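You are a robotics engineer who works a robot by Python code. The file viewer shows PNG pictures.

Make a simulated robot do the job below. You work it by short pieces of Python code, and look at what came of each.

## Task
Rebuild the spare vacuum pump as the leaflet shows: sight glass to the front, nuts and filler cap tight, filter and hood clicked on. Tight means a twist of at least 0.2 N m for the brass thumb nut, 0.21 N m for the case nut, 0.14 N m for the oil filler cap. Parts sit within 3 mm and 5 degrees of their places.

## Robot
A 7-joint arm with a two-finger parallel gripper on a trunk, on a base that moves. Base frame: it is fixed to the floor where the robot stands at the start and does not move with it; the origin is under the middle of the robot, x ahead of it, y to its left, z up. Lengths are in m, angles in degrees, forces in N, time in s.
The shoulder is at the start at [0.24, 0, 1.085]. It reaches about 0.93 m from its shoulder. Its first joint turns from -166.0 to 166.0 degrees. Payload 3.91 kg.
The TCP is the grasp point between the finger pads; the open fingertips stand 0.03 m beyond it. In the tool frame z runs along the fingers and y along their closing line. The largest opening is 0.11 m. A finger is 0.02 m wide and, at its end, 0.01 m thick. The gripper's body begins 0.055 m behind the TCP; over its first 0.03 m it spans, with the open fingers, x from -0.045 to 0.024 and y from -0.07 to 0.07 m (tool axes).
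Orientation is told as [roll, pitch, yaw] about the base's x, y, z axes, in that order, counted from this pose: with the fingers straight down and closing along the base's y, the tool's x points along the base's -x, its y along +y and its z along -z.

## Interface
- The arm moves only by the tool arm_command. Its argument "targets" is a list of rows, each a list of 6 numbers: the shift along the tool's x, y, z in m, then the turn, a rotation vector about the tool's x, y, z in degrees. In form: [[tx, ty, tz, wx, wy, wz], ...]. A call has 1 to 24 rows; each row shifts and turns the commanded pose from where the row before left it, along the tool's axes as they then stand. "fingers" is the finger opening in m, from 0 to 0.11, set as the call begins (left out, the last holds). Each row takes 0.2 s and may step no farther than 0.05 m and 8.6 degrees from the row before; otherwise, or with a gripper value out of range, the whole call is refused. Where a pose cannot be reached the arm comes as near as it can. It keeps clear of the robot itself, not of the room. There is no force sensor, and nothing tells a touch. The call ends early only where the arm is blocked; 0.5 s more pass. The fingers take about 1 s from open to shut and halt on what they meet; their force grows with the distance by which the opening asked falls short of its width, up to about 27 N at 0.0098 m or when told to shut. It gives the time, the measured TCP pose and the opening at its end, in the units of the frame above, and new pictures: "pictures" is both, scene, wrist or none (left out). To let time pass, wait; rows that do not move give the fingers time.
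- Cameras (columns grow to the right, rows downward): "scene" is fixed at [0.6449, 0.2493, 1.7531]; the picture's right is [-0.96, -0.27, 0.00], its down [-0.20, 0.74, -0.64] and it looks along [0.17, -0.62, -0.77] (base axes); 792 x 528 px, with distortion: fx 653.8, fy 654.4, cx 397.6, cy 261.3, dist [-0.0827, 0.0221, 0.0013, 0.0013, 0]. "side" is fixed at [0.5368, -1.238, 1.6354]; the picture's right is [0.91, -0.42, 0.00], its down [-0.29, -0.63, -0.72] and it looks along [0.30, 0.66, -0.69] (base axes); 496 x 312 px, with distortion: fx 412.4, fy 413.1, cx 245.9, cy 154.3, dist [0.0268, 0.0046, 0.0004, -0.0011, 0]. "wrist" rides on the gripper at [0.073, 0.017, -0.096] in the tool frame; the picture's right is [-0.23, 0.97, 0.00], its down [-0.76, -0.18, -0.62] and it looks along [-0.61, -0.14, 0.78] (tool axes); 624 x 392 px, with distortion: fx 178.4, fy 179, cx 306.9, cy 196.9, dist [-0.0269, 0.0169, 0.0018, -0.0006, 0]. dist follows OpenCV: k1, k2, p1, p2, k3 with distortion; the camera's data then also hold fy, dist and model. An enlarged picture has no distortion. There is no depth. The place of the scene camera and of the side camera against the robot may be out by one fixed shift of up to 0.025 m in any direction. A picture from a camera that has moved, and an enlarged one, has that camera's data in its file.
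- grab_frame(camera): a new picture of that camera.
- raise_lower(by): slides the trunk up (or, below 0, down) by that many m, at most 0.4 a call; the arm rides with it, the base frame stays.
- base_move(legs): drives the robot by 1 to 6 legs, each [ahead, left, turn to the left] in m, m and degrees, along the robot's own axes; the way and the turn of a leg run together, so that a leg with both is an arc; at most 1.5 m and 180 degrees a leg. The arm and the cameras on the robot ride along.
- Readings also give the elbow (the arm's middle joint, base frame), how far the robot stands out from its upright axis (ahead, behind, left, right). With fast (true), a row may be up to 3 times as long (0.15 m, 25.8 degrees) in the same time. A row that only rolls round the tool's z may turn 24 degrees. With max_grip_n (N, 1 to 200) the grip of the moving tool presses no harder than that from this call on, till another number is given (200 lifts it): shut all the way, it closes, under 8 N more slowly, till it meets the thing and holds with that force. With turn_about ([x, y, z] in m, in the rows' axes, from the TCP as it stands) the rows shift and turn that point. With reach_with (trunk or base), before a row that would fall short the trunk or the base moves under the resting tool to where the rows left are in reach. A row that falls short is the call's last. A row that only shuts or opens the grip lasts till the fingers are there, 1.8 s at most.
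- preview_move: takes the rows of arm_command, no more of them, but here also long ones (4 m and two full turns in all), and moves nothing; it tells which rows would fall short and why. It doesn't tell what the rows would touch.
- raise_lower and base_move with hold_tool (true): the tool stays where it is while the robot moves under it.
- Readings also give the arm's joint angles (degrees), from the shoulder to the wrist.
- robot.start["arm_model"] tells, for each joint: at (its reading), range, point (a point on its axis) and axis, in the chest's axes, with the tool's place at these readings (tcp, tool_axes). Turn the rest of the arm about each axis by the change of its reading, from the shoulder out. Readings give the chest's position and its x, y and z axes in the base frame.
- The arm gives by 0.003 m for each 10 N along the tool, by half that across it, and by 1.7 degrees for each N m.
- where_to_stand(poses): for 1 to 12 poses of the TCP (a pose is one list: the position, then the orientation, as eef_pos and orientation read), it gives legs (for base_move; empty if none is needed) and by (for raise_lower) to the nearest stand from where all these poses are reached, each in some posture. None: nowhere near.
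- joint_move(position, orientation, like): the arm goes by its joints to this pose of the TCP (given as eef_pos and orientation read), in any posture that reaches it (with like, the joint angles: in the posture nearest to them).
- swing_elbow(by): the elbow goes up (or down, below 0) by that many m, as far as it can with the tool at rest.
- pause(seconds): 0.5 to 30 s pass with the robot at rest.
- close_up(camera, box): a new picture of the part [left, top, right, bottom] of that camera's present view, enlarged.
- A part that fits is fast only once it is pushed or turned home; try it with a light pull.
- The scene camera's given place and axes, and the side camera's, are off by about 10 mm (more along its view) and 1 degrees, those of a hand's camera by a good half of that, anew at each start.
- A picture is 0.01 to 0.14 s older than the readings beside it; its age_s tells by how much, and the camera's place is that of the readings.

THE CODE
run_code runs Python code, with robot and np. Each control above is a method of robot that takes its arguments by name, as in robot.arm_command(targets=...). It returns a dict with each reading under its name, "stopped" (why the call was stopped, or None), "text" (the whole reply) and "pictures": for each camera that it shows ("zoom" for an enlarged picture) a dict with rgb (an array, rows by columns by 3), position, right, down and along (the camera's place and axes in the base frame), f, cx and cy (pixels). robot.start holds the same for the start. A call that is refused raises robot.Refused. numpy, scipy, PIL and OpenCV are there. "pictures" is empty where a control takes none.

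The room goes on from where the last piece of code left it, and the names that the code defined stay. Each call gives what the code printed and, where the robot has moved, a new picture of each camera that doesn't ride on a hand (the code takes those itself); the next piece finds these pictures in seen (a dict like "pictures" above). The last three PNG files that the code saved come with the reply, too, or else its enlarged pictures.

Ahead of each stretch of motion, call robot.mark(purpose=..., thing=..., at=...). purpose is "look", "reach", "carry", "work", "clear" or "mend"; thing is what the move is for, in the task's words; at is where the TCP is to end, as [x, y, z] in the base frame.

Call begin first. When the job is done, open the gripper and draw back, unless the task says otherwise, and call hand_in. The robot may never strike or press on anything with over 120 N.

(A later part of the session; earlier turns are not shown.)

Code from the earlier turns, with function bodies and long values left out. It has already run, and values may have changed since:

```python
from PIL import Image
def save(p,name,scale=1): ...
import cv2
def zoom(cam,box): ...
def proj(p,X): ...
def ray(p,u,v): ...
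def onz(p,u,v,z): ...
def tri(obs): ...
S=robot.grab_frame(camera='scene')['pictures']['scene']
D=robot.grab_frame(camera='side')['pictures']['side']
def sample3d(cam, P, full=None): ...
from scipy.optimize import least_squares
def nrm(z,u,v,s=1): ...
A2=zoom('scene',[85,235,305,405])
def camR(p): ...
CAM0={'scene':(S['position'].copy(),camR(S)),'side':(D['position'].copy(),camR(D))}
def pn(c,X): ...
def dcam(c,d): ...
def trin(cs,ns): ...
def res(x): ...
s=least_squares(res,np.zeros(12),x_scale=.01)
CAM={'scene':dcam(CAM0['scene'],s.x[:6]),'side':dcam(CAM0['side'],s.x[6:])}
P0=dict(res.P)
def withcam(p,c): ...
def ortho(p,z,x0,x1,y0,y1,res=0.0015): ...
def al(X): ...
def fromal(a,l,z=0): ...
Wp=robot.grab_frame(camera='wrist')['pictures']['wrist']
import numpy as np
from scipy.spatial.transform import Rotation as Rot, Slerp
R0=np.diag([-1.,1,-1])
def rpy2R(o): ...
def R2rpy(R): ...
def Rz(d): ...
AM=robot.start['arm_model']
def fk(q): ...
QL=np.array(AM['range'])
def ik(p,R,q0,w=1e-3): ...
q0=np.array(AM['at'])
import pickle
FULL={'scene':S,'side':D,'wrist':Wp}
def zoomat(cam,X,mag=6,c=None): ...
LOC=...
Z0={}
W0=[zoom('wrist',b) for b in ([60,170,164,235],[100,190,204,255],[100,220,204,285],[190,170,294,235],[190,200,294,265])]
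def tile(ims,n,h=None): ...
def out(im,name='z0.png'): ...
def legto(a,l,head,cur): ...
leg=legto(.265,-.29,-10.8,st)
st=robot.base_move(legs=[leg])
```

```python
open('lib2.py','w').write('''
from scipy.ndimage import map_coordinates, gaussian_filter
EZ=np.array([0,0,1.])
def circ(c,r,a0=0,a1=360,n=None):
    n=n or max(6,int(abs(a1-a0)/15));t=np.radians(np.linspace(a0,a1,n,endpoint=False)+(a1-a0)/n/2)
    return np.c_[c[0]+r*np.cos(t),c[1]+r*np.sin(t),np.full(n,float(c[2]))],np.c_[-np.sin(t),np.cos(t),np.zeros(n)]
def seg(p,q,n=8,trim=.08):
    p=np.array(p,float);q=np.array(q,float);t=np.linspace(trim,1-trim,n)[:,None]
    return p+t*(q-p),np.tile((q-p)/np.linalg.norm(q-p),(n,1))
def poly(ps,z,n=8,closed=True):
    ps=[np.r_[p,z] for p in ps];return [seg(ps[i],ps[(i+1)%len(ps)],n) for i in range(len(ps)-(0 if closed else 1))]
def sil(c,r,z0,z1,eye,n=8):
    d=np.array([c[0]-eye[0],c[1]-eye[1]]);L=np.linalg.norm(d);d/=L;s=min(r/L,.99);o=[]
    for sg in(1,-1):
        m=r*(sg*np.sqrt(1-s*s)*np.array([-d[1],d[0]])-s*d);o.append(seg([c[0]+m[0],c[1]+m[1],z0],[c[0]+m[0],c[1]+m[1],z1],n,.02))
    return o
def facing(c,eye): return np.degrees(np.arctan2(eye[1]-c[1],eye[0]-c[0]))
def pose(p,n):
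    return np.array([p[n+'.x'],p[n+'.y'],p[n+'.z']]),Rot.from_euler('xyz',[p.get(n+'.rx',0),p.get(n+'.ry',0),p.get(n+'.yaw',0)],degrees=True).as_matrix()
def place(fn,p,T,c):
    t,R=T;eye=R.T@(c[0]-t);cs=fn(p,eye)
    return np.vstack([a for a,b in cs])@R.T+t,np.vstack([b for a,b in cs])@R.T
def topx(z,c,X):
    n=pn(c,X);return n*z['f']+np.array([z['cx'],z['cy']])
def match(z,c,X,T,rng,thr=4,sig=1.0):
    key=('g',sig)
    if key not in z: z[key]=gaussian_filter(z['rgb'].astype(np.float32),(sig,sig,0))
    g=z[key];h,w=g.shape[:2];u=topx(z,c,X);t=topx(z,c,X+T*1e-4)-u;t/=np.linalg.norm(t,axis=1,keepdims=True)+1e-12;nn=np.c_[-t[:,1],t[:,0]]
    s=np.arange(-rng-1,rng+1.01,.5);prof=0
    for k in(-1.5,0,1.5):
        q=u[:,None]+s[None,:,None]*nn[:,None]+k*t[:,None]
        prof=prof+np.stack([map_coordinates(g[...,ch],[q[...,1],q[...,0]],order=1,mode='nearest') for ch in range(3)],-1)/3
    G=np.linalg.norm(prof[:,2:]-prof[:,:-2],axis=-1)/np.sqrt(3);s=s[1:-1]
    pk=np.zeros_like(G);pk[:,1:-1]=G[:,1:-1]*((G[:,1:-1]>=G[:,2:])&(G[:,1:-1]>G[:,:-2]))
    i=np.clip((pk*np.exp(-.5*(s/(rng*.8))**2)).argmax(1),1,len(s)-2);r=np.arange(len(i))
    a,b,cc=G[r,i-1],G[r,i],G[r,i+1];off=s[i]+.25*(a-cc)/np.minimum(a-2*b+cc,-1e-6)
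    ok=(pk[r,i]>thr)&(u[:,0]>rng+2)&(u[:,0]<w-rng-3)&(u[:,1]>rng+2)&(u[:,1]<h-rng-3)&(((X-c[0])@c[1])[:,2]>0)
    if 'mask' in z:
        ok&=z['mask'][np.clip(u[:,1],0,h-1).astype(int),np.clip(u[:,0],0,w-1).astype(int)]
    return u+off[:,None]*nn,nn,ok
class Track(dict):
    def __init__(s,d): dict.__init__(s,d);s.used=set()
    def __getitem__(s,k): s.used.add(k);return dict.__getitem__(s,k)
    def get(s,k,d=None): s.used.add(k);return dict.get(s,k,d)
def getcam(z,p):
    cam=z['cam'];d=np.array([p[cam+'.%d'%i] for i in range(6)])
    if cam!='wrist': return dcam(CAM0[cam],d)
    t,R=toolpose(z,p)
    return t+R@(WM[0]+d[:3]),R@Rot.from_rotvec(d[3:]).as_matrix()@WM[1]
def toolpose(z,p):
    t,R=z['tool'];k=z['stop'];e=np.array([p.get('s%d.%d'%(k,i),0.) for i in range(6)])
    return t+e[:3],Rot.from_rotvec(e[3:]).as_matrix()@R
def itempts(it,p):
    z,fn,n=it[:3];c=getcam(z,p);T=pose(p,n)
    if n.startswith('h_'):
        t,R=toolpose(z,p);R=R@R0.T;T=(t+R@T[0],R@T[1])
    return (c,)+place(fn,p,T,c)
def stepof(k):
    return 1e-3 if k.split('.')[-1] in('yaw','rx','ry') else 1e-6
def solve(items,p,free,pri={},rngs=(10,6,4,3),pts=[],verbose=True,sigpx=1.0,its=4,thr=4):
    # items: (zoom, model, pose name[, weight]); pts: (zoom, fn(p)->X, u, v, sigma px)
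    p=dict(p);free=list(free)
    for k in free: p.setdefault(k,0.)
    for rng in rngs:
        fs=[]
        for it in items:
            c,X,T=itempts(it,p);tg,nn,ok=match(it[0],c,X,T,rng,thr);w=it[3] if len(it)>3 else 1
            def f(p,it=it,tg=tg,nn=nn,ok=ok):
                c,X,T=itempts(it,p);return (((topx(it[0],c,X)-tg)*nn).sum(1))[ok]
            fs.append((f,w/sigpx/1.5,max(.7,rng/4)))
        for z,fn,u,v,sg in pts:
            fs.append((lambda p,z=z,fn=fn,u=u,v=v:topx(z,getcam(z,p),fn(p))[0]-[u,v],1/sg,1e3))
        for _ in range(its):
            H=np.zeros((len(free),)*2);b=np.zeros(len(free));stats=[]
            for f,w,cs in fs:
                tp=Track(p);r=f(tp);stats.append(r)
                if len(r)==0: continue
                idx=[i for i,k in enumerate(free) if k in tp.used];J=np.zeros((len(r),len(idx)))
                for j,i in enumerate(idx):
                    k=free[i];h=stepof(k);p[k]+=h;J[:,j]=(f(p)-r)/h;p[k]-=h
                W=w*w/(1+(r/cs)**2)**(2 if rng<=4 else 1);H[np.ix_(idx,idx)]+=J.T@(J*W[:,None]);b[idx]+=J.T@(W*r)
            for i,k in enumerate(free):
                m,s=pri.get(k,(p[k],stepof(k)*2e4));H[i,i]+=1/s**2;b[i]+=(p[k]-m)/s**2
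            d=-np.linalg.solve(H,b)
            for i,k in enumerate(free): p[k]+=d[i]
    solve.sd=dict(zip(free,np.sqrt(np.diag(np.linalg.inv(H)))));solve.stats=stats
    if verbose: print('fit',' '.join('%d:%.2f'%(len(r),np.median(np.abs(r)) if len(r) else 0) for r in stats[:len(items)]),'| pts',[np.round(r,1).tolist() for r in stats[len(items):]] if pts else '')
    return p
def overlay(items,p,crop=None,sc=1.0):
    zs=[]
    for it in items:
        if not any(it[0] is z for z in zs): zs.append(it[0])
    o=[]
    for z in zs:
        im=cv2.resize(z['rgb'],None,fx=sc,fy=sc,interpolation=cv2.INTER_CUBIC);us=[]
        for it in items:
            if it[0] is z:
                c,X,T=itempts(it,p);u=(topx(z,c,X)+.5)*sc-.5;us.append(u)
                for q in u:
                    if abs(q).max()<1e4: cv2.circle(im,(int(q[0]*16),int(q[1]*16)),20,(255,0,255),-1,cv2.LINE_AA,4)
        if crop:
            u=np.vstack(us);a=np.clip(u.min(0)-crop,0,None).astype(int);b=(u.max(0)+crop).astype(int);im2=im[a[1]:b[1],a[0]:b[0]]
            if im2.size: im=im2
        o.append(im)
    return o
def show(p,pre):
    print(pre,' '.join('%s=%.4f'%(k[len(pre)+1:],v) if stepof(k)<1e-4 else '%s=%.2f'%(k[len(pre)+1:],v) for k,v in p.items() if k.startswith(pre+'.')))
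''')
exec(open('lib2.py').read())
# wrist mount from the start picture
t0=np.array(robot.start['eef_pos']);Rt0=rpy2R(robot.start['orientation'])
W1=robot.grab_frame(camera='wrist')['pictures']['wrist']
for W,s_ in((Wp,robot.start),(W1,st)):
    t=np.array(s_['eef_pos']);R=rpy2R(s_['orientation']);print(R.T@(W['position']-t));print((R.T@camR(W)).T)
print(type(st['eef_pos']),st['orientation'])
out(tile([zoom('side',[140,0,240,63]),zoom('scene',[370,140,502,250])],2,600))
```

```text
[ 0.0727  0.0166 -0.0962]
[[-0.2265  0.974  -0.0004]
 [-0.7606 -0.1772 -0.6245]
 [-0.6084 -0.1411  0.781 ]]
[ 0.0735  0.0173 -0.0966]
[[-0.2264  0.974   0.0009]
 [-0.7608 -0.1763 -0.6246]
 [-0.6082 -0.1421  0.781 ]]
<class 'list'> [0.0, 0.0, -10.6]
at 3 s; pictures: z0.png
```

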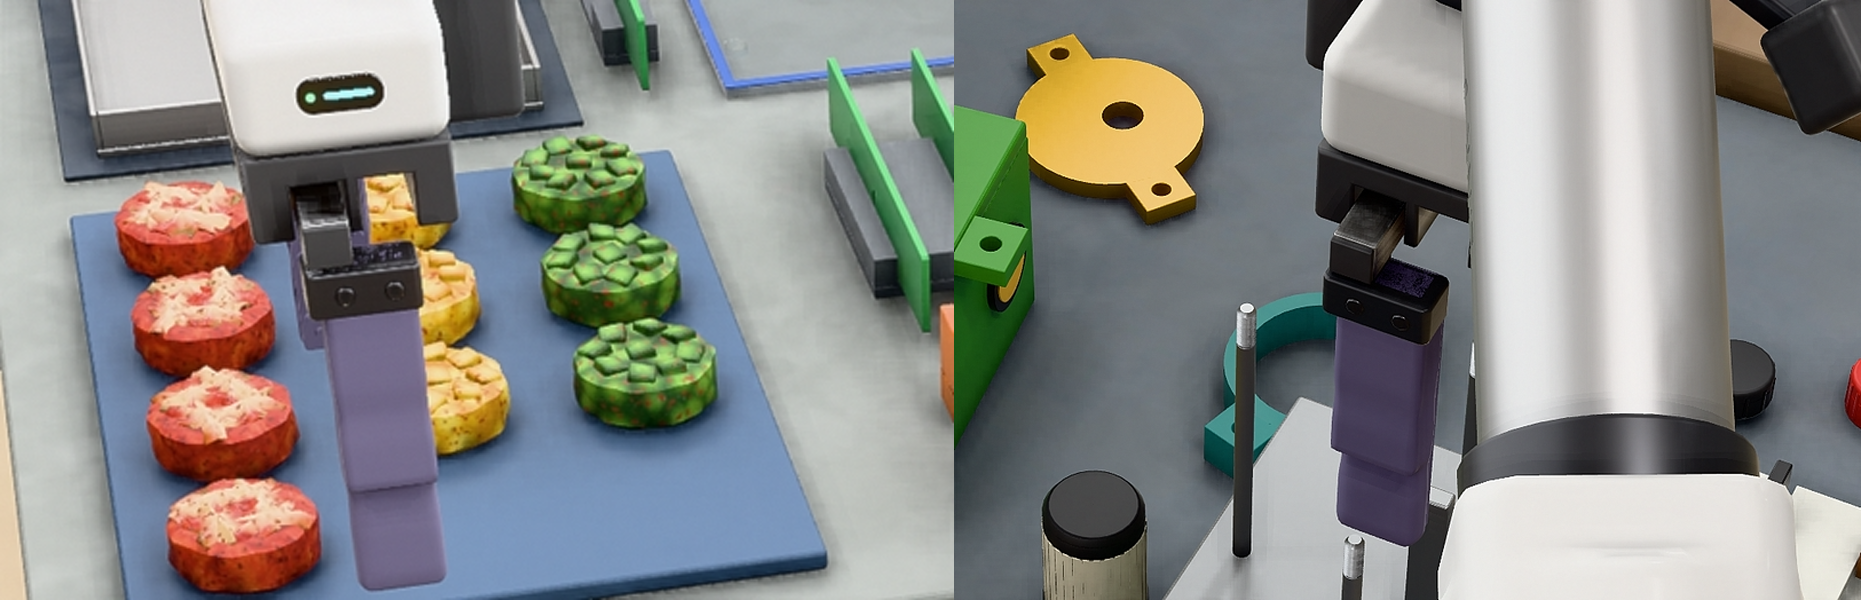

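```python
Rm=np.array([[-0.2265,0.974,0.0003],[-0.7607,-0.1768,-0.6245],[-0.6083,-0.1416,0.781]]).T;U,_,Vt=np.linalg.svd(Rm)
WM=(np.array([0.073,0.017,-0.0964]),U@Vt)
def toolfromcam(W):
    R=camR(W)@WM[1].T;return W['position']-R@WM[0],R
STOPS=[]
def newstop(s_,W=None):
    global cur
    W=W or robot.grab_frame(camera='wrist')['pictures']['wrist']
    cur=dict(k=len(STOPS),tool=toolfromcam(W),read=(np.array(s_['eef_pos']),rpy2R(s_['orientation'])),gap=s_['finger_gap'],W=W,q=s_['joint angles'],st={k:v for k,v in s_.items() if k!='pictures'});STOPS.append(cur);return cur
def tag(z,cam,s=None):
    s=s or cur;z['cam']=cam;z['tool']=s['tool'];z['stop']=s['k'];z['gap']=s['gap'];return z
s0=newstop(robot.start,Wp);W0=[tag(z,'wrist') for z in W0];s1=newstop(st,W1)
def look(cam,X,mag=6,p=None):
    c=getcam(tag({},cam),p or PP);return tag(zoomat(cam,X,mag,c),cam)
PP={}
for i in range(6): PP['scene.%d'%i]=s.x[i];PP['side.%d'%i]=s.x[6+i];PP['wrist.%d'%i]=0.
open('models.py','w').write('''
def m_studs(p,eye,z0=.003,which='FBLR',base=True,zt=.016):
    o=[];r=p['d.rs']
    for k,c,h in(('F',(-p['d.sF'],0),p['d.hF']),('B',(p['d.sF'],0),p['d.hF']),('L',(0,p['d.sL']),p['d.hL']),('R',(0,-p['d.sL']),p['d.hL'])):
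        if k not in which: continue
        f=facing(c,eye)
        if h-zt>z0: o+=sil(c,r,z0,h-zt,eye,10)
        if base: o.append(circ([*c,0],r,f-60,f+60,4))
        o.append(circ([*c,h-p['d.th']],r,f-50,f+50,3));o.append(circ([*c,h],p['d.rt'],f+130,f+230,3))
    return o
def m_shaft(p,eye,z0=.003):
    e,a,b,h=p['d.e'],p['d.sa'],p['d.sb'],p['d.hs'];cs=np.array([(-e+a,b),(-e-a,b),(-e-a,-b),(-e+a,-b)])
    o=poly(cs,h,4);d=np.array([-e,0])-eye[:2];an=[np.arctan2(d[0]*(c-eye[:2])[1]-d[1]*(c-eye[:2])[0],d@(c-eye[:2])) for c in cs]
    for i in(np.argmin(an),np.argmax(an)): o.append(seg([*cs[i],z0],[*cs[i],h-.002],8))
    return o
def m_deck(p,eye):
    a,b=p['d.pa'],p['d.pb'];return poly([(a,b),(-a,b),(-a,-b),(a,-b)],0,14)
def m_pump(p,eye): return m_studs(p,eye)+m_shaft(p,eye)+m_deck(p,eye)
def eared(p,eye,R,h,bottom=True):
    s,w,L=p['d.sL'],p['d.ew'],p['d.eL'];x0=np.sqrt(R*R-w*w);o=[circ([0,0,0],R,20,160,14),circ([0,0,0],R,200,340,14)]
    for g in(1,-1):
        o.append(circ([g*s,0,0],p['d.rh'],n=10));o+=poly([(g*x0,w),(g*L,w),(g*L,-w),(g*x0,-w)],0,5,False)
    if bottom:
        f=facing((0,0),eye);X,T=circ([0,0,-h],R,f-60,f+60,10);k=np.abs(X[:,1])>w+.008
        if k.any(): o.append((X[k],T[k]))
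    return o
def m_gold(p,eye): return eared(p,eye,p['d.R'],p['d.hgold'])+[circ([0,p['d.e'],0],p['d.rc'],n=14)]
def m_grey(p,eye): return eared(p,eye,p['d.R'],p['d.hgrey'])+[circ([0,p['d.e'],0],p['d.rc'],n=14)]
def m_dark(p,eye): return eared(p,eye,p['d.R'],p['d.hdark'])+[circ([0,p.get('d.edark',0),0],p['d.rb'],n=24)]
def m_teal(p,eye): return eared(p,eye,p['d.R'],p['d.hteal'])+[circ([0,p.get('d.eteal',0),0],p['d.rb'],n=24)]
def m_blue(p,eye):
    c=(0,p.get('d.eblue',0));f=facing(c,eye)
    return eared(p,eye,p['d.R'],p['d.hblue'])+[circ([*c,p['d.hk']],p['d.rk'],n=14),circ([*c,0],p['d.rk'],f-70,f+70,6)]
def m_gasket(p,eye):
    a,b,w,s,ew,L=p['d.ga'],p['d.gb'],p['d.gw'],p['d.sF'],p['d.gew'],p['d.gL'];o=poly([(a-w,b-w),(w-a,b-w),(w-a,w-b),(a-w,w-b)],0,10)
    o+=[seg([a,b,0],[-a,b,0],10),seg([a,-b,0],[-a,-b,0],10)]
    for g in(1,-1):
        o.append(circ([g*s,0,0],p['d.rhg'],n=10));o+=poly([(g*a,b),(g*a,ew),(g*L,ew),(g*L,-ew),(g*a,-ew),(g*a,-b)],0,5,False)
    return o
''')
exec(open('models.py').read())
def setp(p,n,**k):
    for a,b in k.items(): p[n+'.'+a]=float(b)
def setpose(p,n,X,yaw=0,**k): setp(p,n,x=X[0],y=X[1],z=X[2],yaw=yaw,**k)
setp(PP,'d',rs=.003,sF=.0578,sL=.0463,hF=.1085,hL=.080,th=.0145,rt=.002,e=.006,sa=.006,sb=.004,hs=.058,pa=.071,pb=.071,ew=.009,eL=.055,rh=.0037,R=.038,rc=.0085,hgold=.006,hgrey=.006,hblue=.006,hdark=.025,hteal=.018,rb=.030,hk=.012,rk=.012,ga=.046,gb=.063,gw=.007,gew=.01,gL=.068,rhg=.004)
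setpose(PP,'pump',[.7804,-.473,.9113],-10.8)
def two(a,b): m=(P0[a]+P0[b])/2;d=P0[b]-P0[a];return m,np.degrees(np.arctan2(d[1],d[0]))
m,y=two('gold_b','gold_f');setpose(PP,'gold',m,y)
m,y=two('grey_b','grey_f');setpose(PP,'grey',[m[0],m[1],.803],y)
m,y=two('dark_b','dark_f');setpose(PP,'dark',[m[0],m[1],.821],y)
def pick(z,u,v,h,p=None):
    c=getcam(z,p or PP);d=c[1]@np.array([(u-z['cx'])/z['f'],(v-z['cy'])/z['f'],1]);return c[0]+d*(h-c[0][2])/d[2]
z=Z0['pump']['scene'];a,b=pick(z,388,88,.8145),pick(z,245,194,.8145);d=b-a;setpose(PP,'teal',(a+b)/2,np.degrees(np.arctan2(d[1],d[0])))
A2['cam']='scene';a,b=pick(A2,367/1.6,389/1.6,.803),pick(A2,193/1.6,284/1.6,.803);d=b-a;setpose(PP,'blue',(a+b)/2,np.degrees(np.arctan2(d[1],d[0])))
z=Z0['gasket']['scene'];a,b=pick(z,544,857-524,.805),pick(z,254,723-524,.805);d=b-a;setpose(PP,'gasket',(a+b)/2,np.degrees(np.arctan2(d[1],d[0])),rx=5,ry=0)
MOD=dict(pump=m_pump,gold=m_gold,grey=m_grey,dark=m_dark,teal=m_teal,blue=m_blue,gasket=m_gasket)
IT0=[(Z0[n][c],MOD[n],n) for n in MOD for c in('scene','side')]
def P4(n): return [n+'.x',n+'.y',n+'.z',n+'.yaw']
def P6(n): return P4(n)+[n+'.rx',n+'.ry']
DIMS=[k for k in PP if k.startswith('d.')]
free=sum([P4(n) for n in MOD],[])+['gasket.rx','gasket.ry']+DIMS
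p1=solve(IT0,PP,free,{k:(PP[k],.002) for k in DIMS},rngs=(10,7,5,3))
show(p1,'d');[show(p1,n) for n in MOD]
out(tile(overlay(IT0,p1,crop=15,sc=1.3),5,330))
```

```text
Traceback (most recent call last):
  File "code15", line 78, in <module>
    p1=solve(IT0,PP,free,{k:(PP[k],.002) for k in DIMS},rngs=(10,7,5,3))
ValueError: operands could not be broadcast together with shapes (97,2) (98,2)
at 3 s; pictures: none, as the robot has not moved
```

```python
src=open('models.py').read().replace("""        f=facing((0,0),eye);X,T=circ([0,0,-h],R,f-60,f+60,10);k=np.abs(X[:,1])>w+.008
        if k.any(): o.append((X[k],T[k]))""","""        f=facing((0,0),eye)
        for a0 in(35,215):
            X,T=circ([0,0,-h],R,a0,a0+110,10);an=a0+5.5+11*np.arange(10);k=np.cos(np.radians(an-f))<.45;X[k]=eye+(eye-X[k]);o.append((X,T))""")
open('models.py','w').write(src);exec(src)
p1=solve(IT0,PP,free,{k:(PP[k],.002) for k in DIMS},rngs=(10,7,5,3))
show(p1,'d');[show(p1,n) for n in MOD]
out(tile(overlay(IT0,p1,crop=15,sc=1.3),4,330))
```

```text
fit 198:0.33 197:0.51 95:0.53 102:0.33 98:0.16 92:0.65 97:0.18 112:1.00 83:0.42 107:0.41 103:0.18 67:1.05 106:0.15 112:0.54 | pts 
d rs=0.0029 sF=0.0577 sL=0.0458 hF=0.1088 hL=0.0813 th=0.0138 rt=0.0019 e=0.0060 sa=0.0056 sb=0.0036 hs=0.0584 pa=0.0710 pb=0.0717 ew=0.0108 eL=0.0546 rh=0.0038 R=0.0378 rc=0.0084 hgold=0.0077 hgrey=0.0077 hblue=0.0075 hdark=0.0256 hteal=0.0177 rb=0.0308 hk=0.0108 rk=0.0118 ga=0.0455 gb=0.0597 gw=0.0036 gew=0.0118 gL=0.0674 rhg=0.0038
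pump x=0.7802 y=-0.4731 z=0.9110 yaw=-10.86
gold x=0.9730 y=-0.7883 z=0.8029 yaw=133.14
grey x=0.9319 y=-0.2920 z=0.8031 yaw=150.46
dark x=1.1102 y=-0.1941 z=0.8211 yaw=163.10
teal x=0.8535 y=-0.6696 z=0.8127 yaw=62.43
blue x=1.3178 y=-0.2893 z=0.8032 yaw=-16.08
gasket x=0.7996 y=-0.2127 z=0.8056 yaw=-10.68 rx=4.81 ry=-0.06
at 3 s; pictures: z0.png
```

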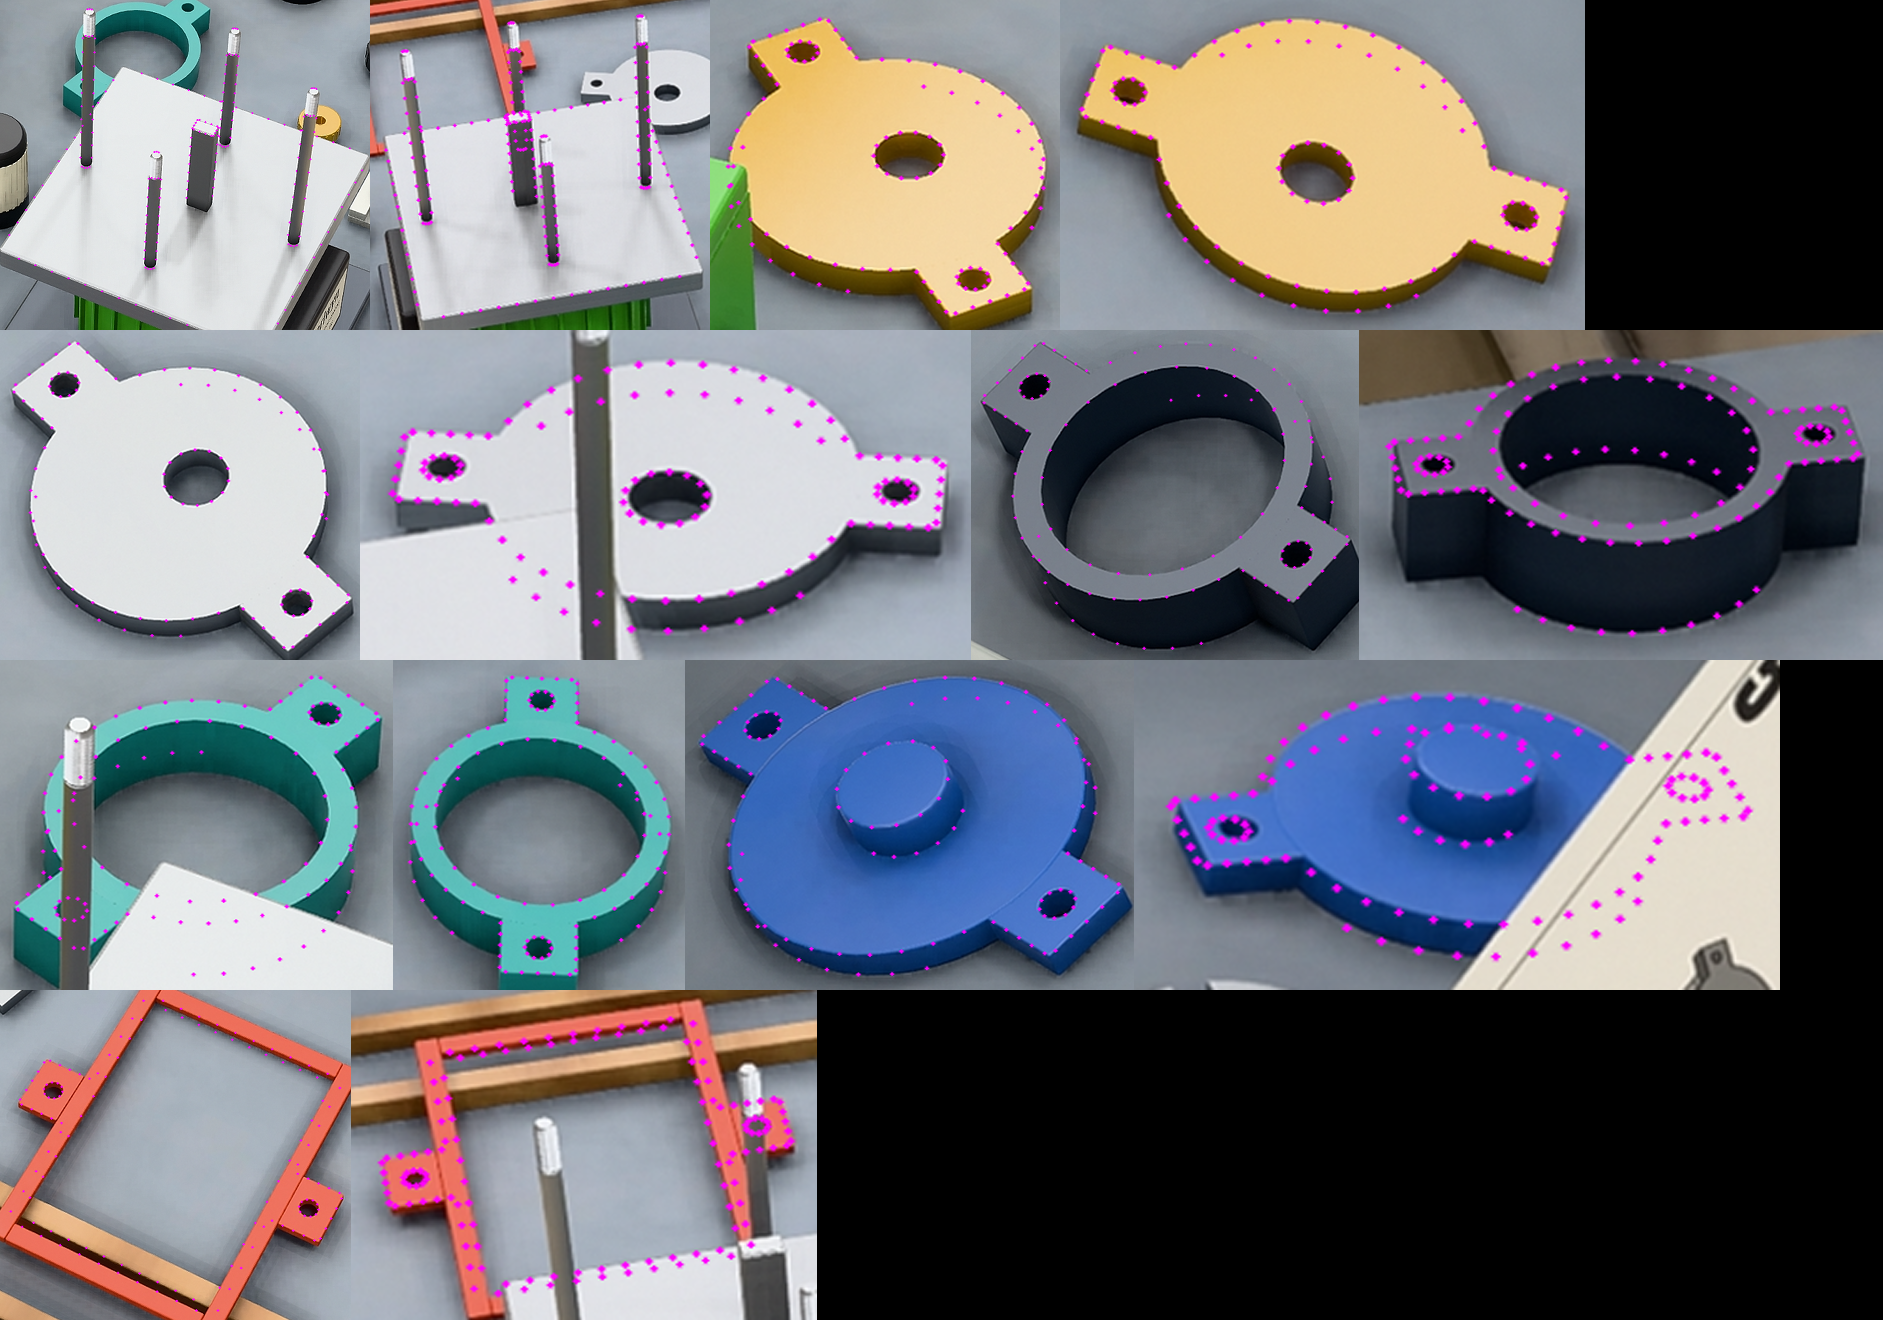

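```python
src=open('lib2.py').read().replace("u=(topx(z,c,X)+.5)*sc-.5;us.append(u)","u=((topx(z,c,X)+.5)*sc-.5)[((X-c[0])@c[1])[:,2]>0];us.append(u)");open('lib2.py','w').write(src);exec(src)
setp(p1,'d',gb=.067,gw=.0078,ga=.048)
PP=solve(IT0,p1,free,{k:(p1[k],.002) for k in DIMS},rngs=(7,5,3));show(PP,'d');show(PP,'gasket')
ZW1={n:look('wrist',X,m) for n,X,m in(('pump',[.78,-.473,.95],4.2),('gasket',LOC['gasket'],4.6),('grey',LOC['grey'],6),('teal',LOC['teal'],6))}
ITW=[(ZW1[n],MOD[n],n) for n in ZW1]+[(W0[1],lambda p,e:m_studs(p,e,base=False),'pump'),(W0[2],lambda p,e:m_studs(p,e,base=False),'pump')]
def hp(X,s=None):
    t,R=(s or cur)['tool'];return t+R@R0.T@np.array(X,float)
F1={(c,g):look(c,hp([0,g*.058,-.018]),6) for c,g in(('wrist',1),('wrist',-1),('side',-1),('scene',1))}
out(tile(overlay(ITW,PP),3),'z0.png');out(tile(list(F1.values()),2,524),'z1.png')
```

```text
fit 198:0.34 196:0.50 95:0.53 102:0.35 98:0.15 92:0.65 97:0.15 111:1.00 83:0.40 107:0.43 103:0.16 67:1.09 130:0.09 105:0.28 | pts 
d rs=0.0029 sF=0.0577 sL=0.0458 hF=0.1091 hL=0.0816 th=0.0141 rt=0.0017 e=0.0060 sa=0.0056 sb=0.0035 hs=0.0585 pa=0.0710 pb=0.0717 ew=0.0108 eL=0.0546 rh=0.0038 R=0.0378 rc=0.0084 hgold=0.0078 hgrey=0.0078 hblue=0.0076 hdark=0.0256 hteal=0.0176 rb=0.0308 hk=0.0108 rk=0.0118 ga=0.0495 gb=0.0676 gw=0.0077 gew=0.0118 gL=0.0674 rhg=0.0038
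gasket x=0.7996 y=-0.2129 z=0.8053 yaw=-10.64 rx=5.20 ry=-0.10
at 3 s; pictures: z0.png, z1.png
```

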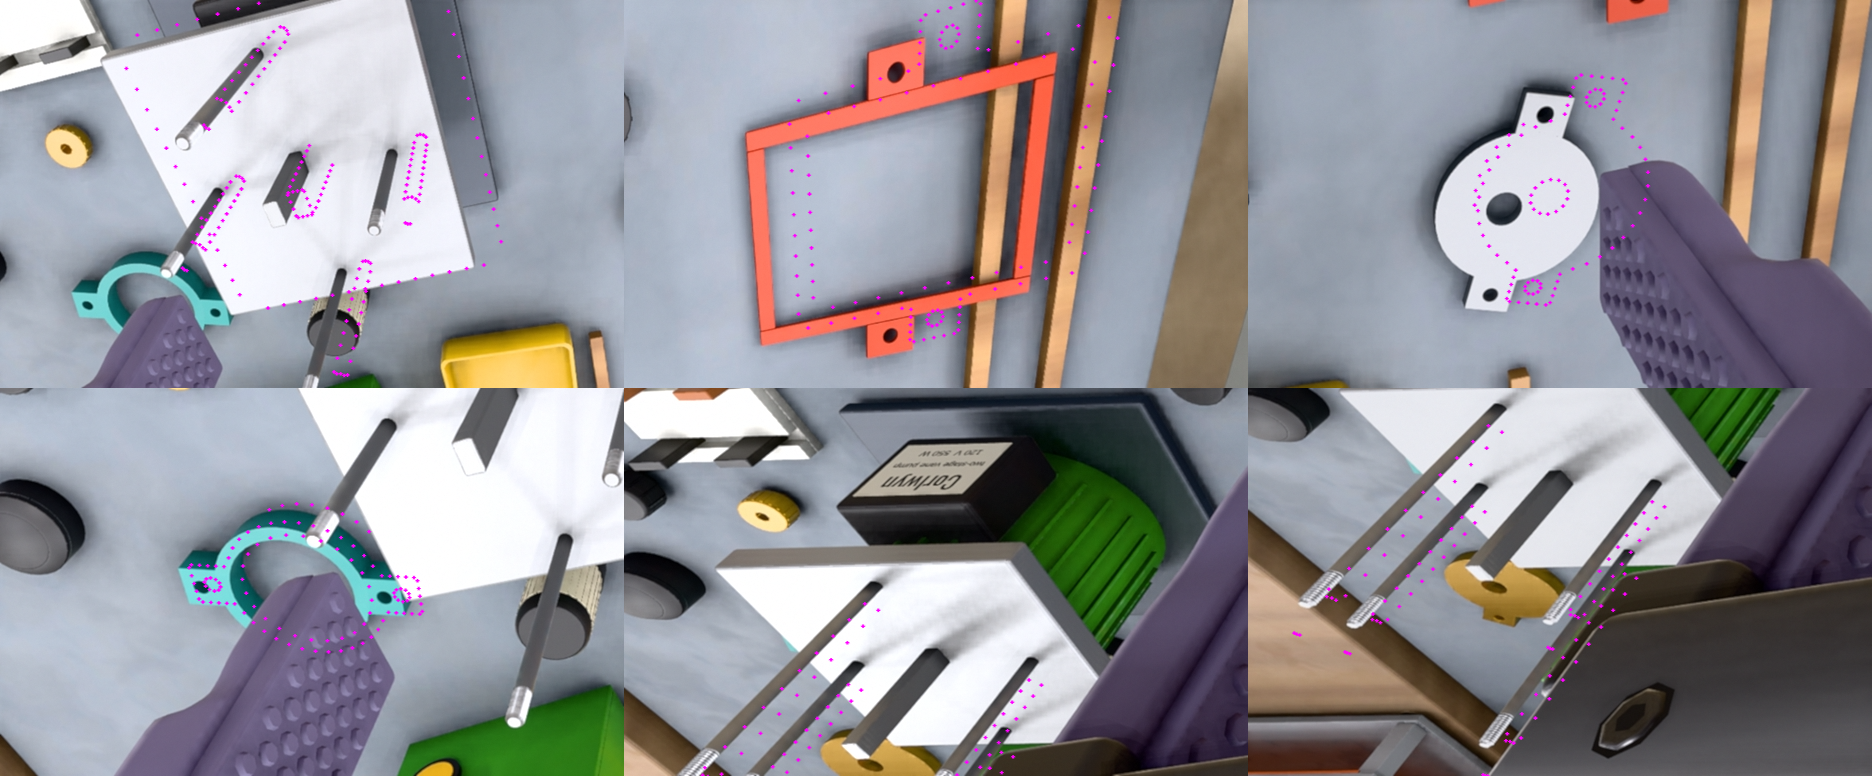

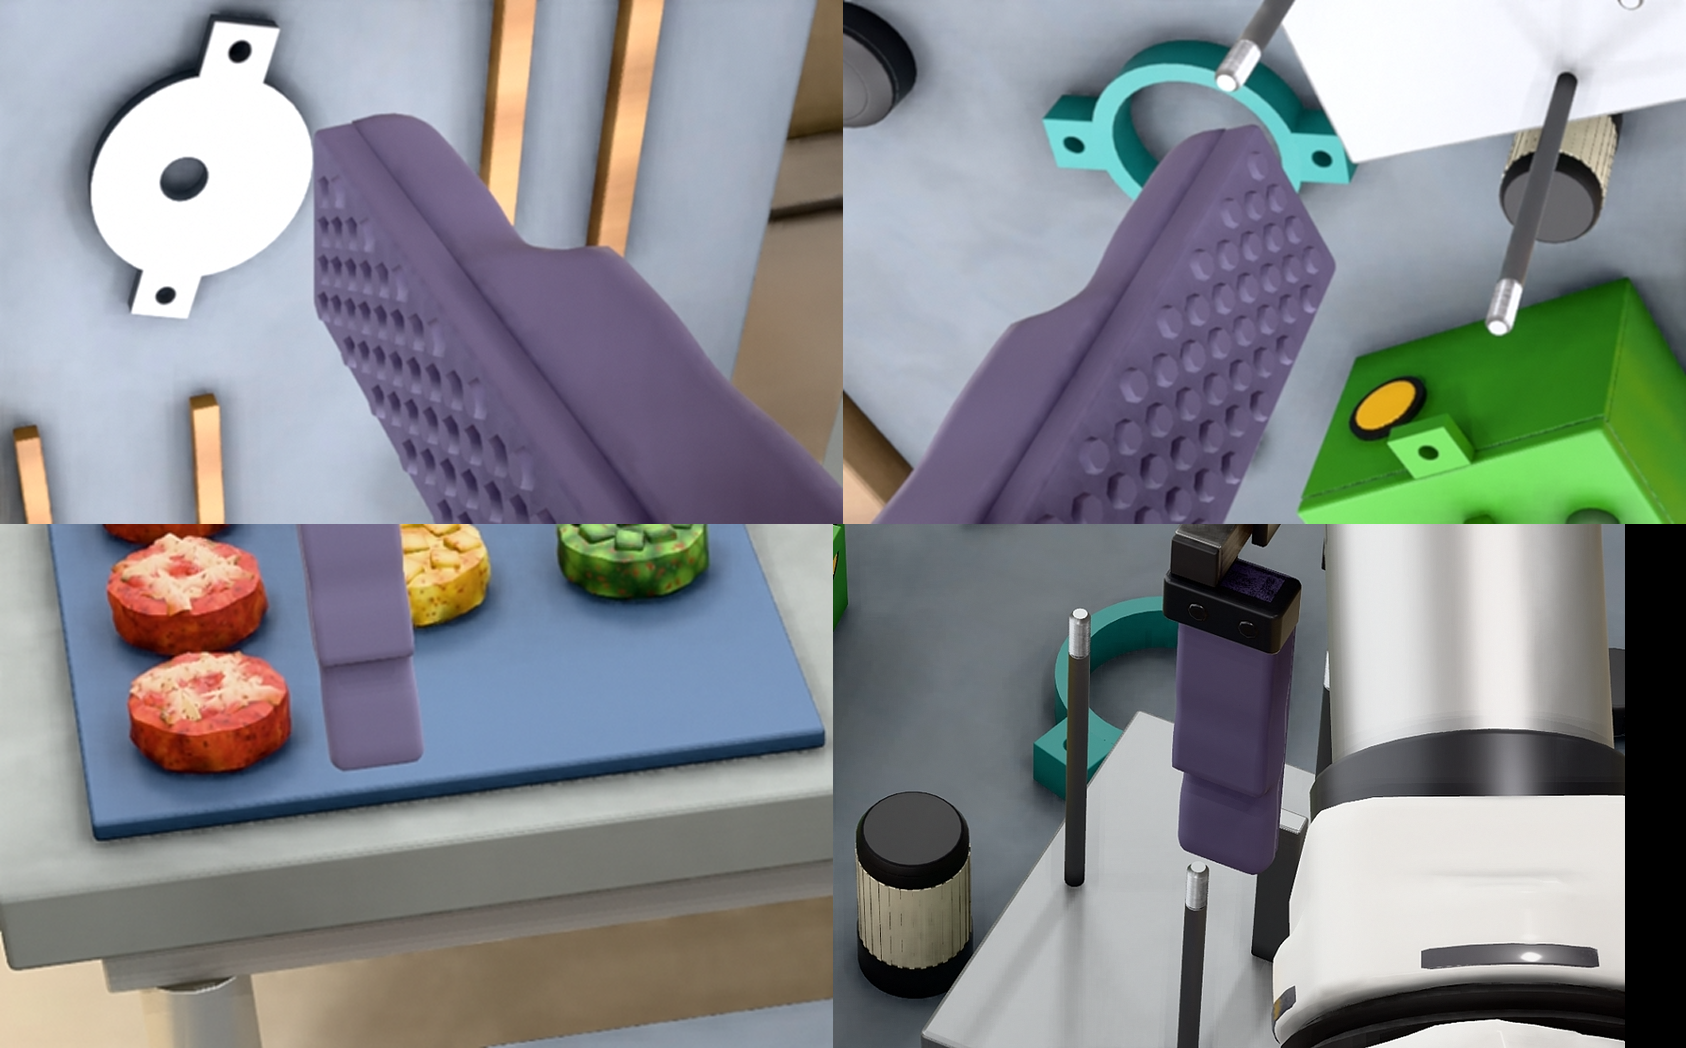

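```python
ZLINK={'gold':'d.hgold','grey':'d.hgrey','dark':'d.hdark','teal':'d.hteal','blue':'d.hblue'}
src=open('lib2.py').read().replace("return np.array([p[n+'.x'],p[n+'.y'],p[n+'.z']]),","return np.array([p[n+'.x'],p[n+'.y'],p['table.z']+p[ZLINK[n]] if n in ZLINK else p[n+'.z']]),");open('lib2.py','w').write(src);exec(src)
PP['table.z']=.7952
def on(n,fx):
    def f(p):
        t,R=pose(p,n);return t+R@np.array(fx(p),float)
    return f
def onhand(z,fx):
    def f(p):
        t,R=toolpose(z,p);return t+R@R0.T@np.array(fx(p),float)
    return f
tF=on('pump',lambda p:(-p['d.sF'],0,p['d.hF']));tB=on('pump',lambda p:(p['d.sF'],0,p['d.hF']));tL=on('pump',lambda p:(0,p['d.sL'],p['d.hL']));tR=on('pump',lambda p:(0,-p['d.sL'],p['d.hL']))
def hole(n,g,k='d.sL'): return on(n,lambda p:(g*p[k],0,0))
PT=[(ZW1['pump'],tF,183,143,2),(ZW1['pump'],tR,166,272,2),(ZW1['pump'],tL,374,229,2),(ZW1['gasket'],hole('gasket',-1,'d.sF'),272,71,2),(ZW1['gasket'],hole('gasket',1,'d.sF'),266,335,2),
(ZW1['grey'],hole('grey',1),297,115,2),(ZW1['grey'],hole('grey',-1),242,294,2),(ZW1['teal'],hole('teal',-1),202,199,2),(ZW1['teal'],hole('teal',1),384,209,2),(ZW1['teal'],tB,514,333,2),
(W0[2],tF,59,215,2),(W0[2],tR,107,235,2),(W0[2],tL,302,233,2),(W0[2],tB,238,355,2)]
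k=388/524
zl,zr,zs,zc=F1.values()
setp(PP,'f',w=.0095,t=.009,zs=-.012,ts=.015)
FP=[(zl,onhand(zl,lambda p:(-p['f.w'],.055,-.030)),316*k,130*k,4),(zl,onhand(zl,lambda p:(p['f.w'],.055,-.030)),316*k,318*k,4),(zr,onhand(zr,lambda p:(-p['f.w'],-.055,-.030)),414*k,125*k,4),(zr,onhand(zr,lambda p:(p['f.w'],-.055,-.030)),493*k,266*k,4),
(zs,onhand(zs,lambda p:(0,-.055-p['f.t'],-.0295)),378*312/524,245*312/524,2),(zc,onhand(zc,lambda p:(0,.055+p['f.t'],-.0295)),392,341,4),(zs,onhand(zs,lambda p:(0,-.055-p['f.ts'],p['f.zs'])),367*312/524,136*312/524,2),(zc,onhand(zc,lambda p:(0,.055+p['f.ts'],p['f.zs'])),389,261,4)]
# anchor points for the fixed cameras, from the present fit
AN=[]
for n in MOD:
    for c in('scene','side'):
        z=Z0[n][c]
        for fn in([tF,tB,tL,tR] if n=='pump' else [hole(n,g,'d.sF' if n=='gasket' else 'd.sL') for g in(1,-1)]):
            AN.append((z,fn,*topx(z,getcam(z,PP),fn(PP))[0],1))
CK=[c+'.%d'%i for c in('scene','side','wrist') for i in range(6)]
PRI={k:(0,{'scene':(.02,.015),'side':(.02,.015),'wrist':(.005,.008)}[k.split('.')[0]][int(k[-1])//3]) for k in CK}
PRI.update({'f.w':(.0095,.0005),'f.t':(.009,.001),'f.zs':(-.012,.004),'f.ts':(.015,.004)})
def SK(k,sp=.0004,sr=.001):
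    ks=['s%d.%d'%(k,i) for i in range(6)];PRI.update({a:(0,sp if i<3 else sr) for i,a in enumerate(ks)});return ks
POS=[k for n in MOD for k in P4(n) if not(n in ZLINK and k.endswith('.z'))]+['gasket.rx','gasket.ry','table.z']
p2=solve([],PP,CK+POS+['f.w','f.t','f.zs','f.ts','d.sF','d.sL','d.hF','d.hL']+SK(0,.004,.003)+SK(1),PRI,rngs=(5,),pts=PT+FP+AN,its=10,verbose=False)
print([np.round(r,1).tolist() for r in solve.stats[:22]])
p3=solve(IT0+ITW,p2,CK+POS+['f.w','f.t','f.zs','f.ts']+DIMS+SK(0,.004,.003)+SK(1),PRI,rngs=(6,4,3),pts=FP)
for n in['d','scene','side','wrist','f','s0','s1','table']+list(MOD): show(p3,n)
print({k:round(v,4) for k,v in solve.sd.items() if k.split('.')[0] in('wrist','pump','table')})
out(tile(overlay(ITW,p3),3),'z0.png')
```

```text
[[-0.5, 0.6], [0.2, 1.2], [0.0, 1.6], [0.8, 0.9], [0.8, 0.5], [0.4, -1.1], [0.1, 0.1], [-1.0, -1.7], [-0.1, -0.6], [-0.1, 1.0], [0.6, 0.5], [-0.2, 0.8], [-0.8, -0.7], [0.3, -0.3], [-1.1, 0.3], [-0.9, -6.4], [-0.0, -0.9], [2.3, 2.3], [-0.2, -2.3], [-5.2, -3.7], [-0.9, 1.9], [-1.0, -2.7]]
fit 200:0.30 195:0.22 95:0.20 102:0.14 98:0.18 93:0.25 97:0.15 111:0.17 83:0.25 107:0.14 104:0.15 67:0.23 130:0.13 107:0.12 198:0.28 130:0.16 98:0.20 94:0.21 69:0.16 98:0.11 | pts [[-2.1, 0.1], [-1.9, -6.8], [-0.2, -0.9], [2.0, 2.4], [-0.1, -3.3], [-6.5, -2.5], [-0.9, 1.5], [-0.9, -1.5]]
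d rs=0.0028 sF=0.0575 sL=0.0456 hF=0.1097 hL=0.0823 th=0.0152 rt=0.0007 e=0.0059 sa=0.0056 sb=0.0033 hs=0.0581 pa=0.0705 pb=0.0709 ew=0.0107 eL=0.0544 rh=0.0037 R=0.0377 rc=0.0083 hgold=0.0078 hgrey=0.0078 hblue=0.0076 hdark=0.0256 hteal=0.0176 rb=0.0306 hk=0.0108 rk=0.0117 ga=0.0494 gb=0.0672 gw=0.0077 gew=0.0118 gL=0.0673 rhg=0.0037
scene 0=0.0113 1=-0.0227 2=-0.0119 3=0.0019 4=0.0057 5=0.0026
side 0=-0.0020 1=-0.0075 2=-0.0165 3=-0.0040 4=0.0055 5=0.0050
wrist 0=0.0005 1=0.0033 2=0.0007 3=0.0019 4=-0.0016 5=-0.0009
f w=0.0098 t=0.0098 zs=-0.0035 ts=0.0112
s0 0=0.0020 1=-0.0033 2=0.0017 3=-0.0015 4=0.0008 5=0.0015
s1 0=-0.0000 1=0.0000 2=-0.0000 3=0.0002 4=-0.0002 5=-0.0002
table z=0.7826
pump x=0.7848 y=-0.4887 z=0.8985 yaw=-10.97
gold x=0.9766 y=-0.8020 z=0.8029 yaw=133.10
grey x=0.9367 y=-0.3088 z=0.8031 yaw=150.45
dark x=1.1150 y=-0.2116 z=0.8211 yaw=163.06
teal x=0.8577 y=-0.6838 z=0.8126 yaw=62.46
blue x=1.3222 y=-0.3066 z=0.8033 yaw=-16.10
gasket x=0.8048 y=-0.2298 z=0.7924 yaw=-10.72 rx=5.03 ry=-0.05
{'wrist.0': np.float64(0.0004), 'wrist.1': np.float64(0.0004), 'wrist.2': np.float64(0.0006), 'wrist.3': np.float64(0.0013), 'wrist.4': np.float64(0.0013), 'wrist.5': np.float64(0.0033), 'pump.x': np.float64(0.0007), 'pump.y': np.float64(0.0008), 'pump.z': np.float64(0.0015), 'pump.yaw': np.float64(0.1981), 'table.z': np.float64(0.002)}
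at 3 s; pictures: z0.png
```

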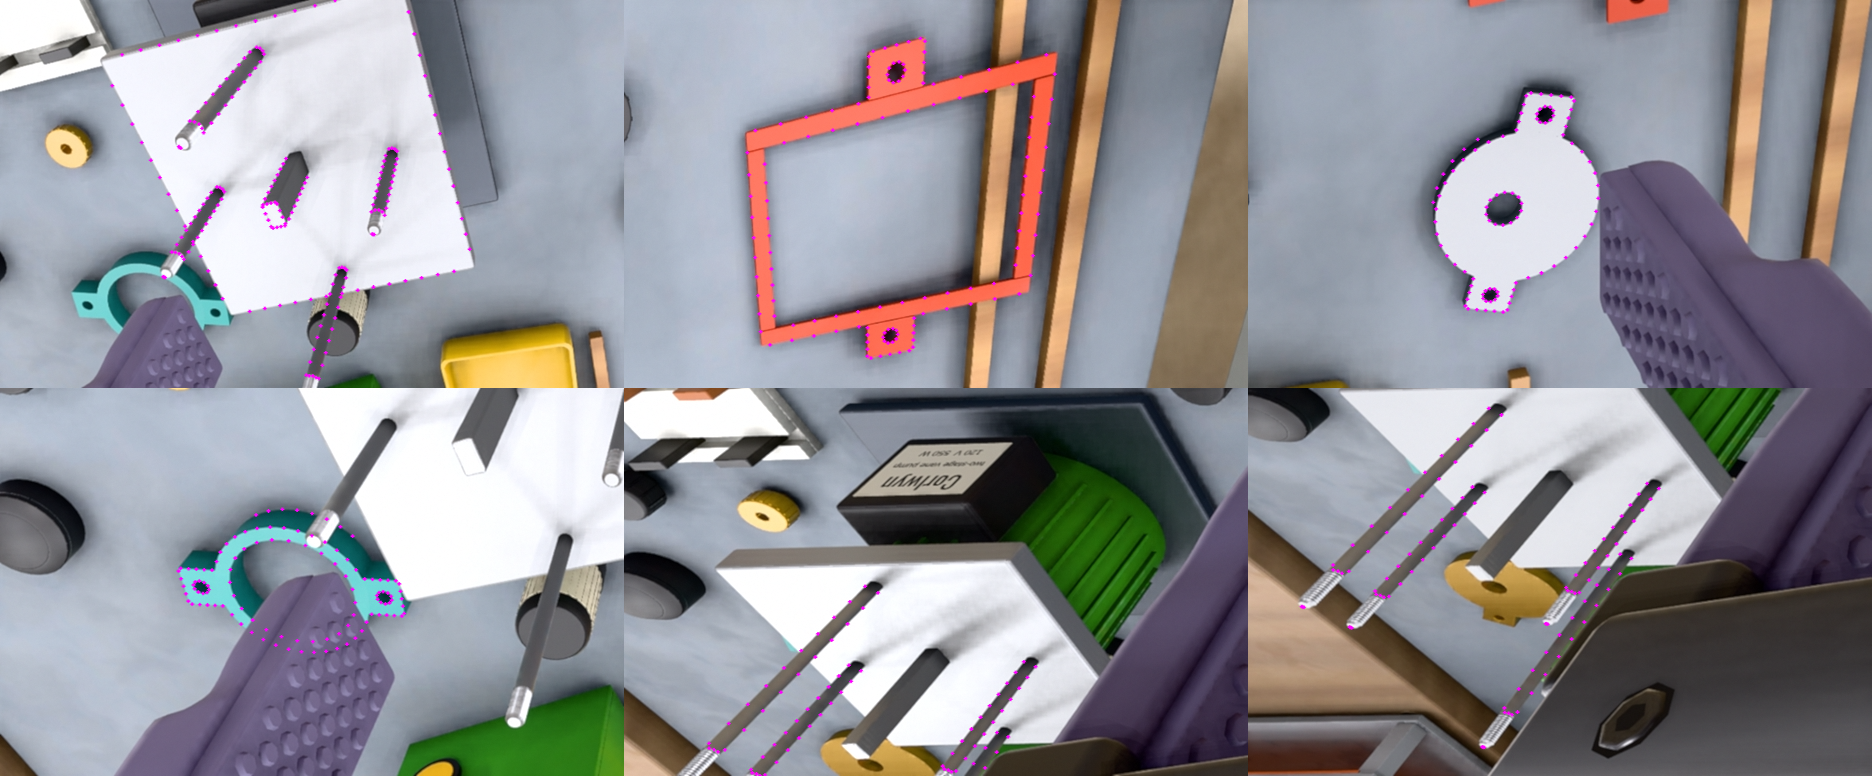

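```python
p3['d.rt']=.002;p3['d.hF']-=.0012;p3['d.hL']-=.0012;p3['d.th']-=.0012;DIMS.remove('d.rt')
PP=solve(IT0+ITW,p3,CK+POS+['f.w','f.t','f.zs','f.ts']+DIMS+SK(0,.004,.003)+SK(1),PRI,rngs=(3,),pts=FP,verbose=False)
def loc(n,X,p=None):
    t,R=pose(p or PP,n);return R.T@(np.array(X)-t)
def wor(n,X,p=None):
    t,R=pose(p or PP,n);return t+R@np.array(X,float)
def orthoz(z,c,hw,hh,h,yaw=0,res=.00025,grid=.01,p=None):
    # plan view at height h, up = yaw direction
    p=p or PP;cam=getcam(z,p);us=np.arange(hh,-hh,-res);vs=np.arange(hw,-hw,-res);V,U=np.meshgrid(vs,us)
    X=np.stack([U,V,0*U],-1)@Rz(yaw).T+np.array([c[0],c[1],h]);q=topx(z,cam,X.reshape(-1,3)).reshape(*U.shape,2).astype(np.float32)
    im=cv2.remap(z['rgb'],q[...,0],q[...,1],cv2.INTER_CUBIC);o=im.copy()
    if grid:
        for g in np.arange(-np.floor(hw/grid),np.floor(hw/grid)+1): x=int(round((hw-g*grid)/res));cv2.line(o,(x,0),(x,o.shape[0]),(255,0,0) if g==0 else (0,255,255),1)
        for g in np.arange(-np.floor(hh/grid),np.floor(hh/grid)+1): y=int(round((hh-g*grid)/res));cv2.line(o,(0,y),(o.shape[1],y),(255,0,0) if g==0 else (0,255,255),1)
    return cv2.addWeighted(im,.6,o,.4,0)
g=wor('gasket',[0,.04,0])
out(tile([orthoz(z,g,.06,.085,PP['table.z']+.010,PP['gasket.yaw']) for z in(Z0['gasket']['scene'],Z0['gasket']['side'],ZW1['gasket'])],3))
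show(PP,'d')
```

```text
d rs=0.0028 sF=0.0574 sL=0.0456 hF=0.1086 hL=0.0812 th=0.0141 rt=0.0020 e=0.0059 sa=0.0056 sb=0.0032 hs=0.0581 pa=0.0705 pb=0.0710 ew=0.0107 eL=0.0543 rh=0.0037 R=0.0376 rc=0.0083 hgold=0.0078 hgrey=0.0078 hblue=0.0076 hdark=0.0256 hteal=0.0176 rb=0.0306 hk=0.0108 rk=0.0117 ga=0.0494 gb=0.0672 gw=0.0077 gew=0.0118 gL=0.0672 rhg=0.0037
at 3 s; pictures: z0.png
```

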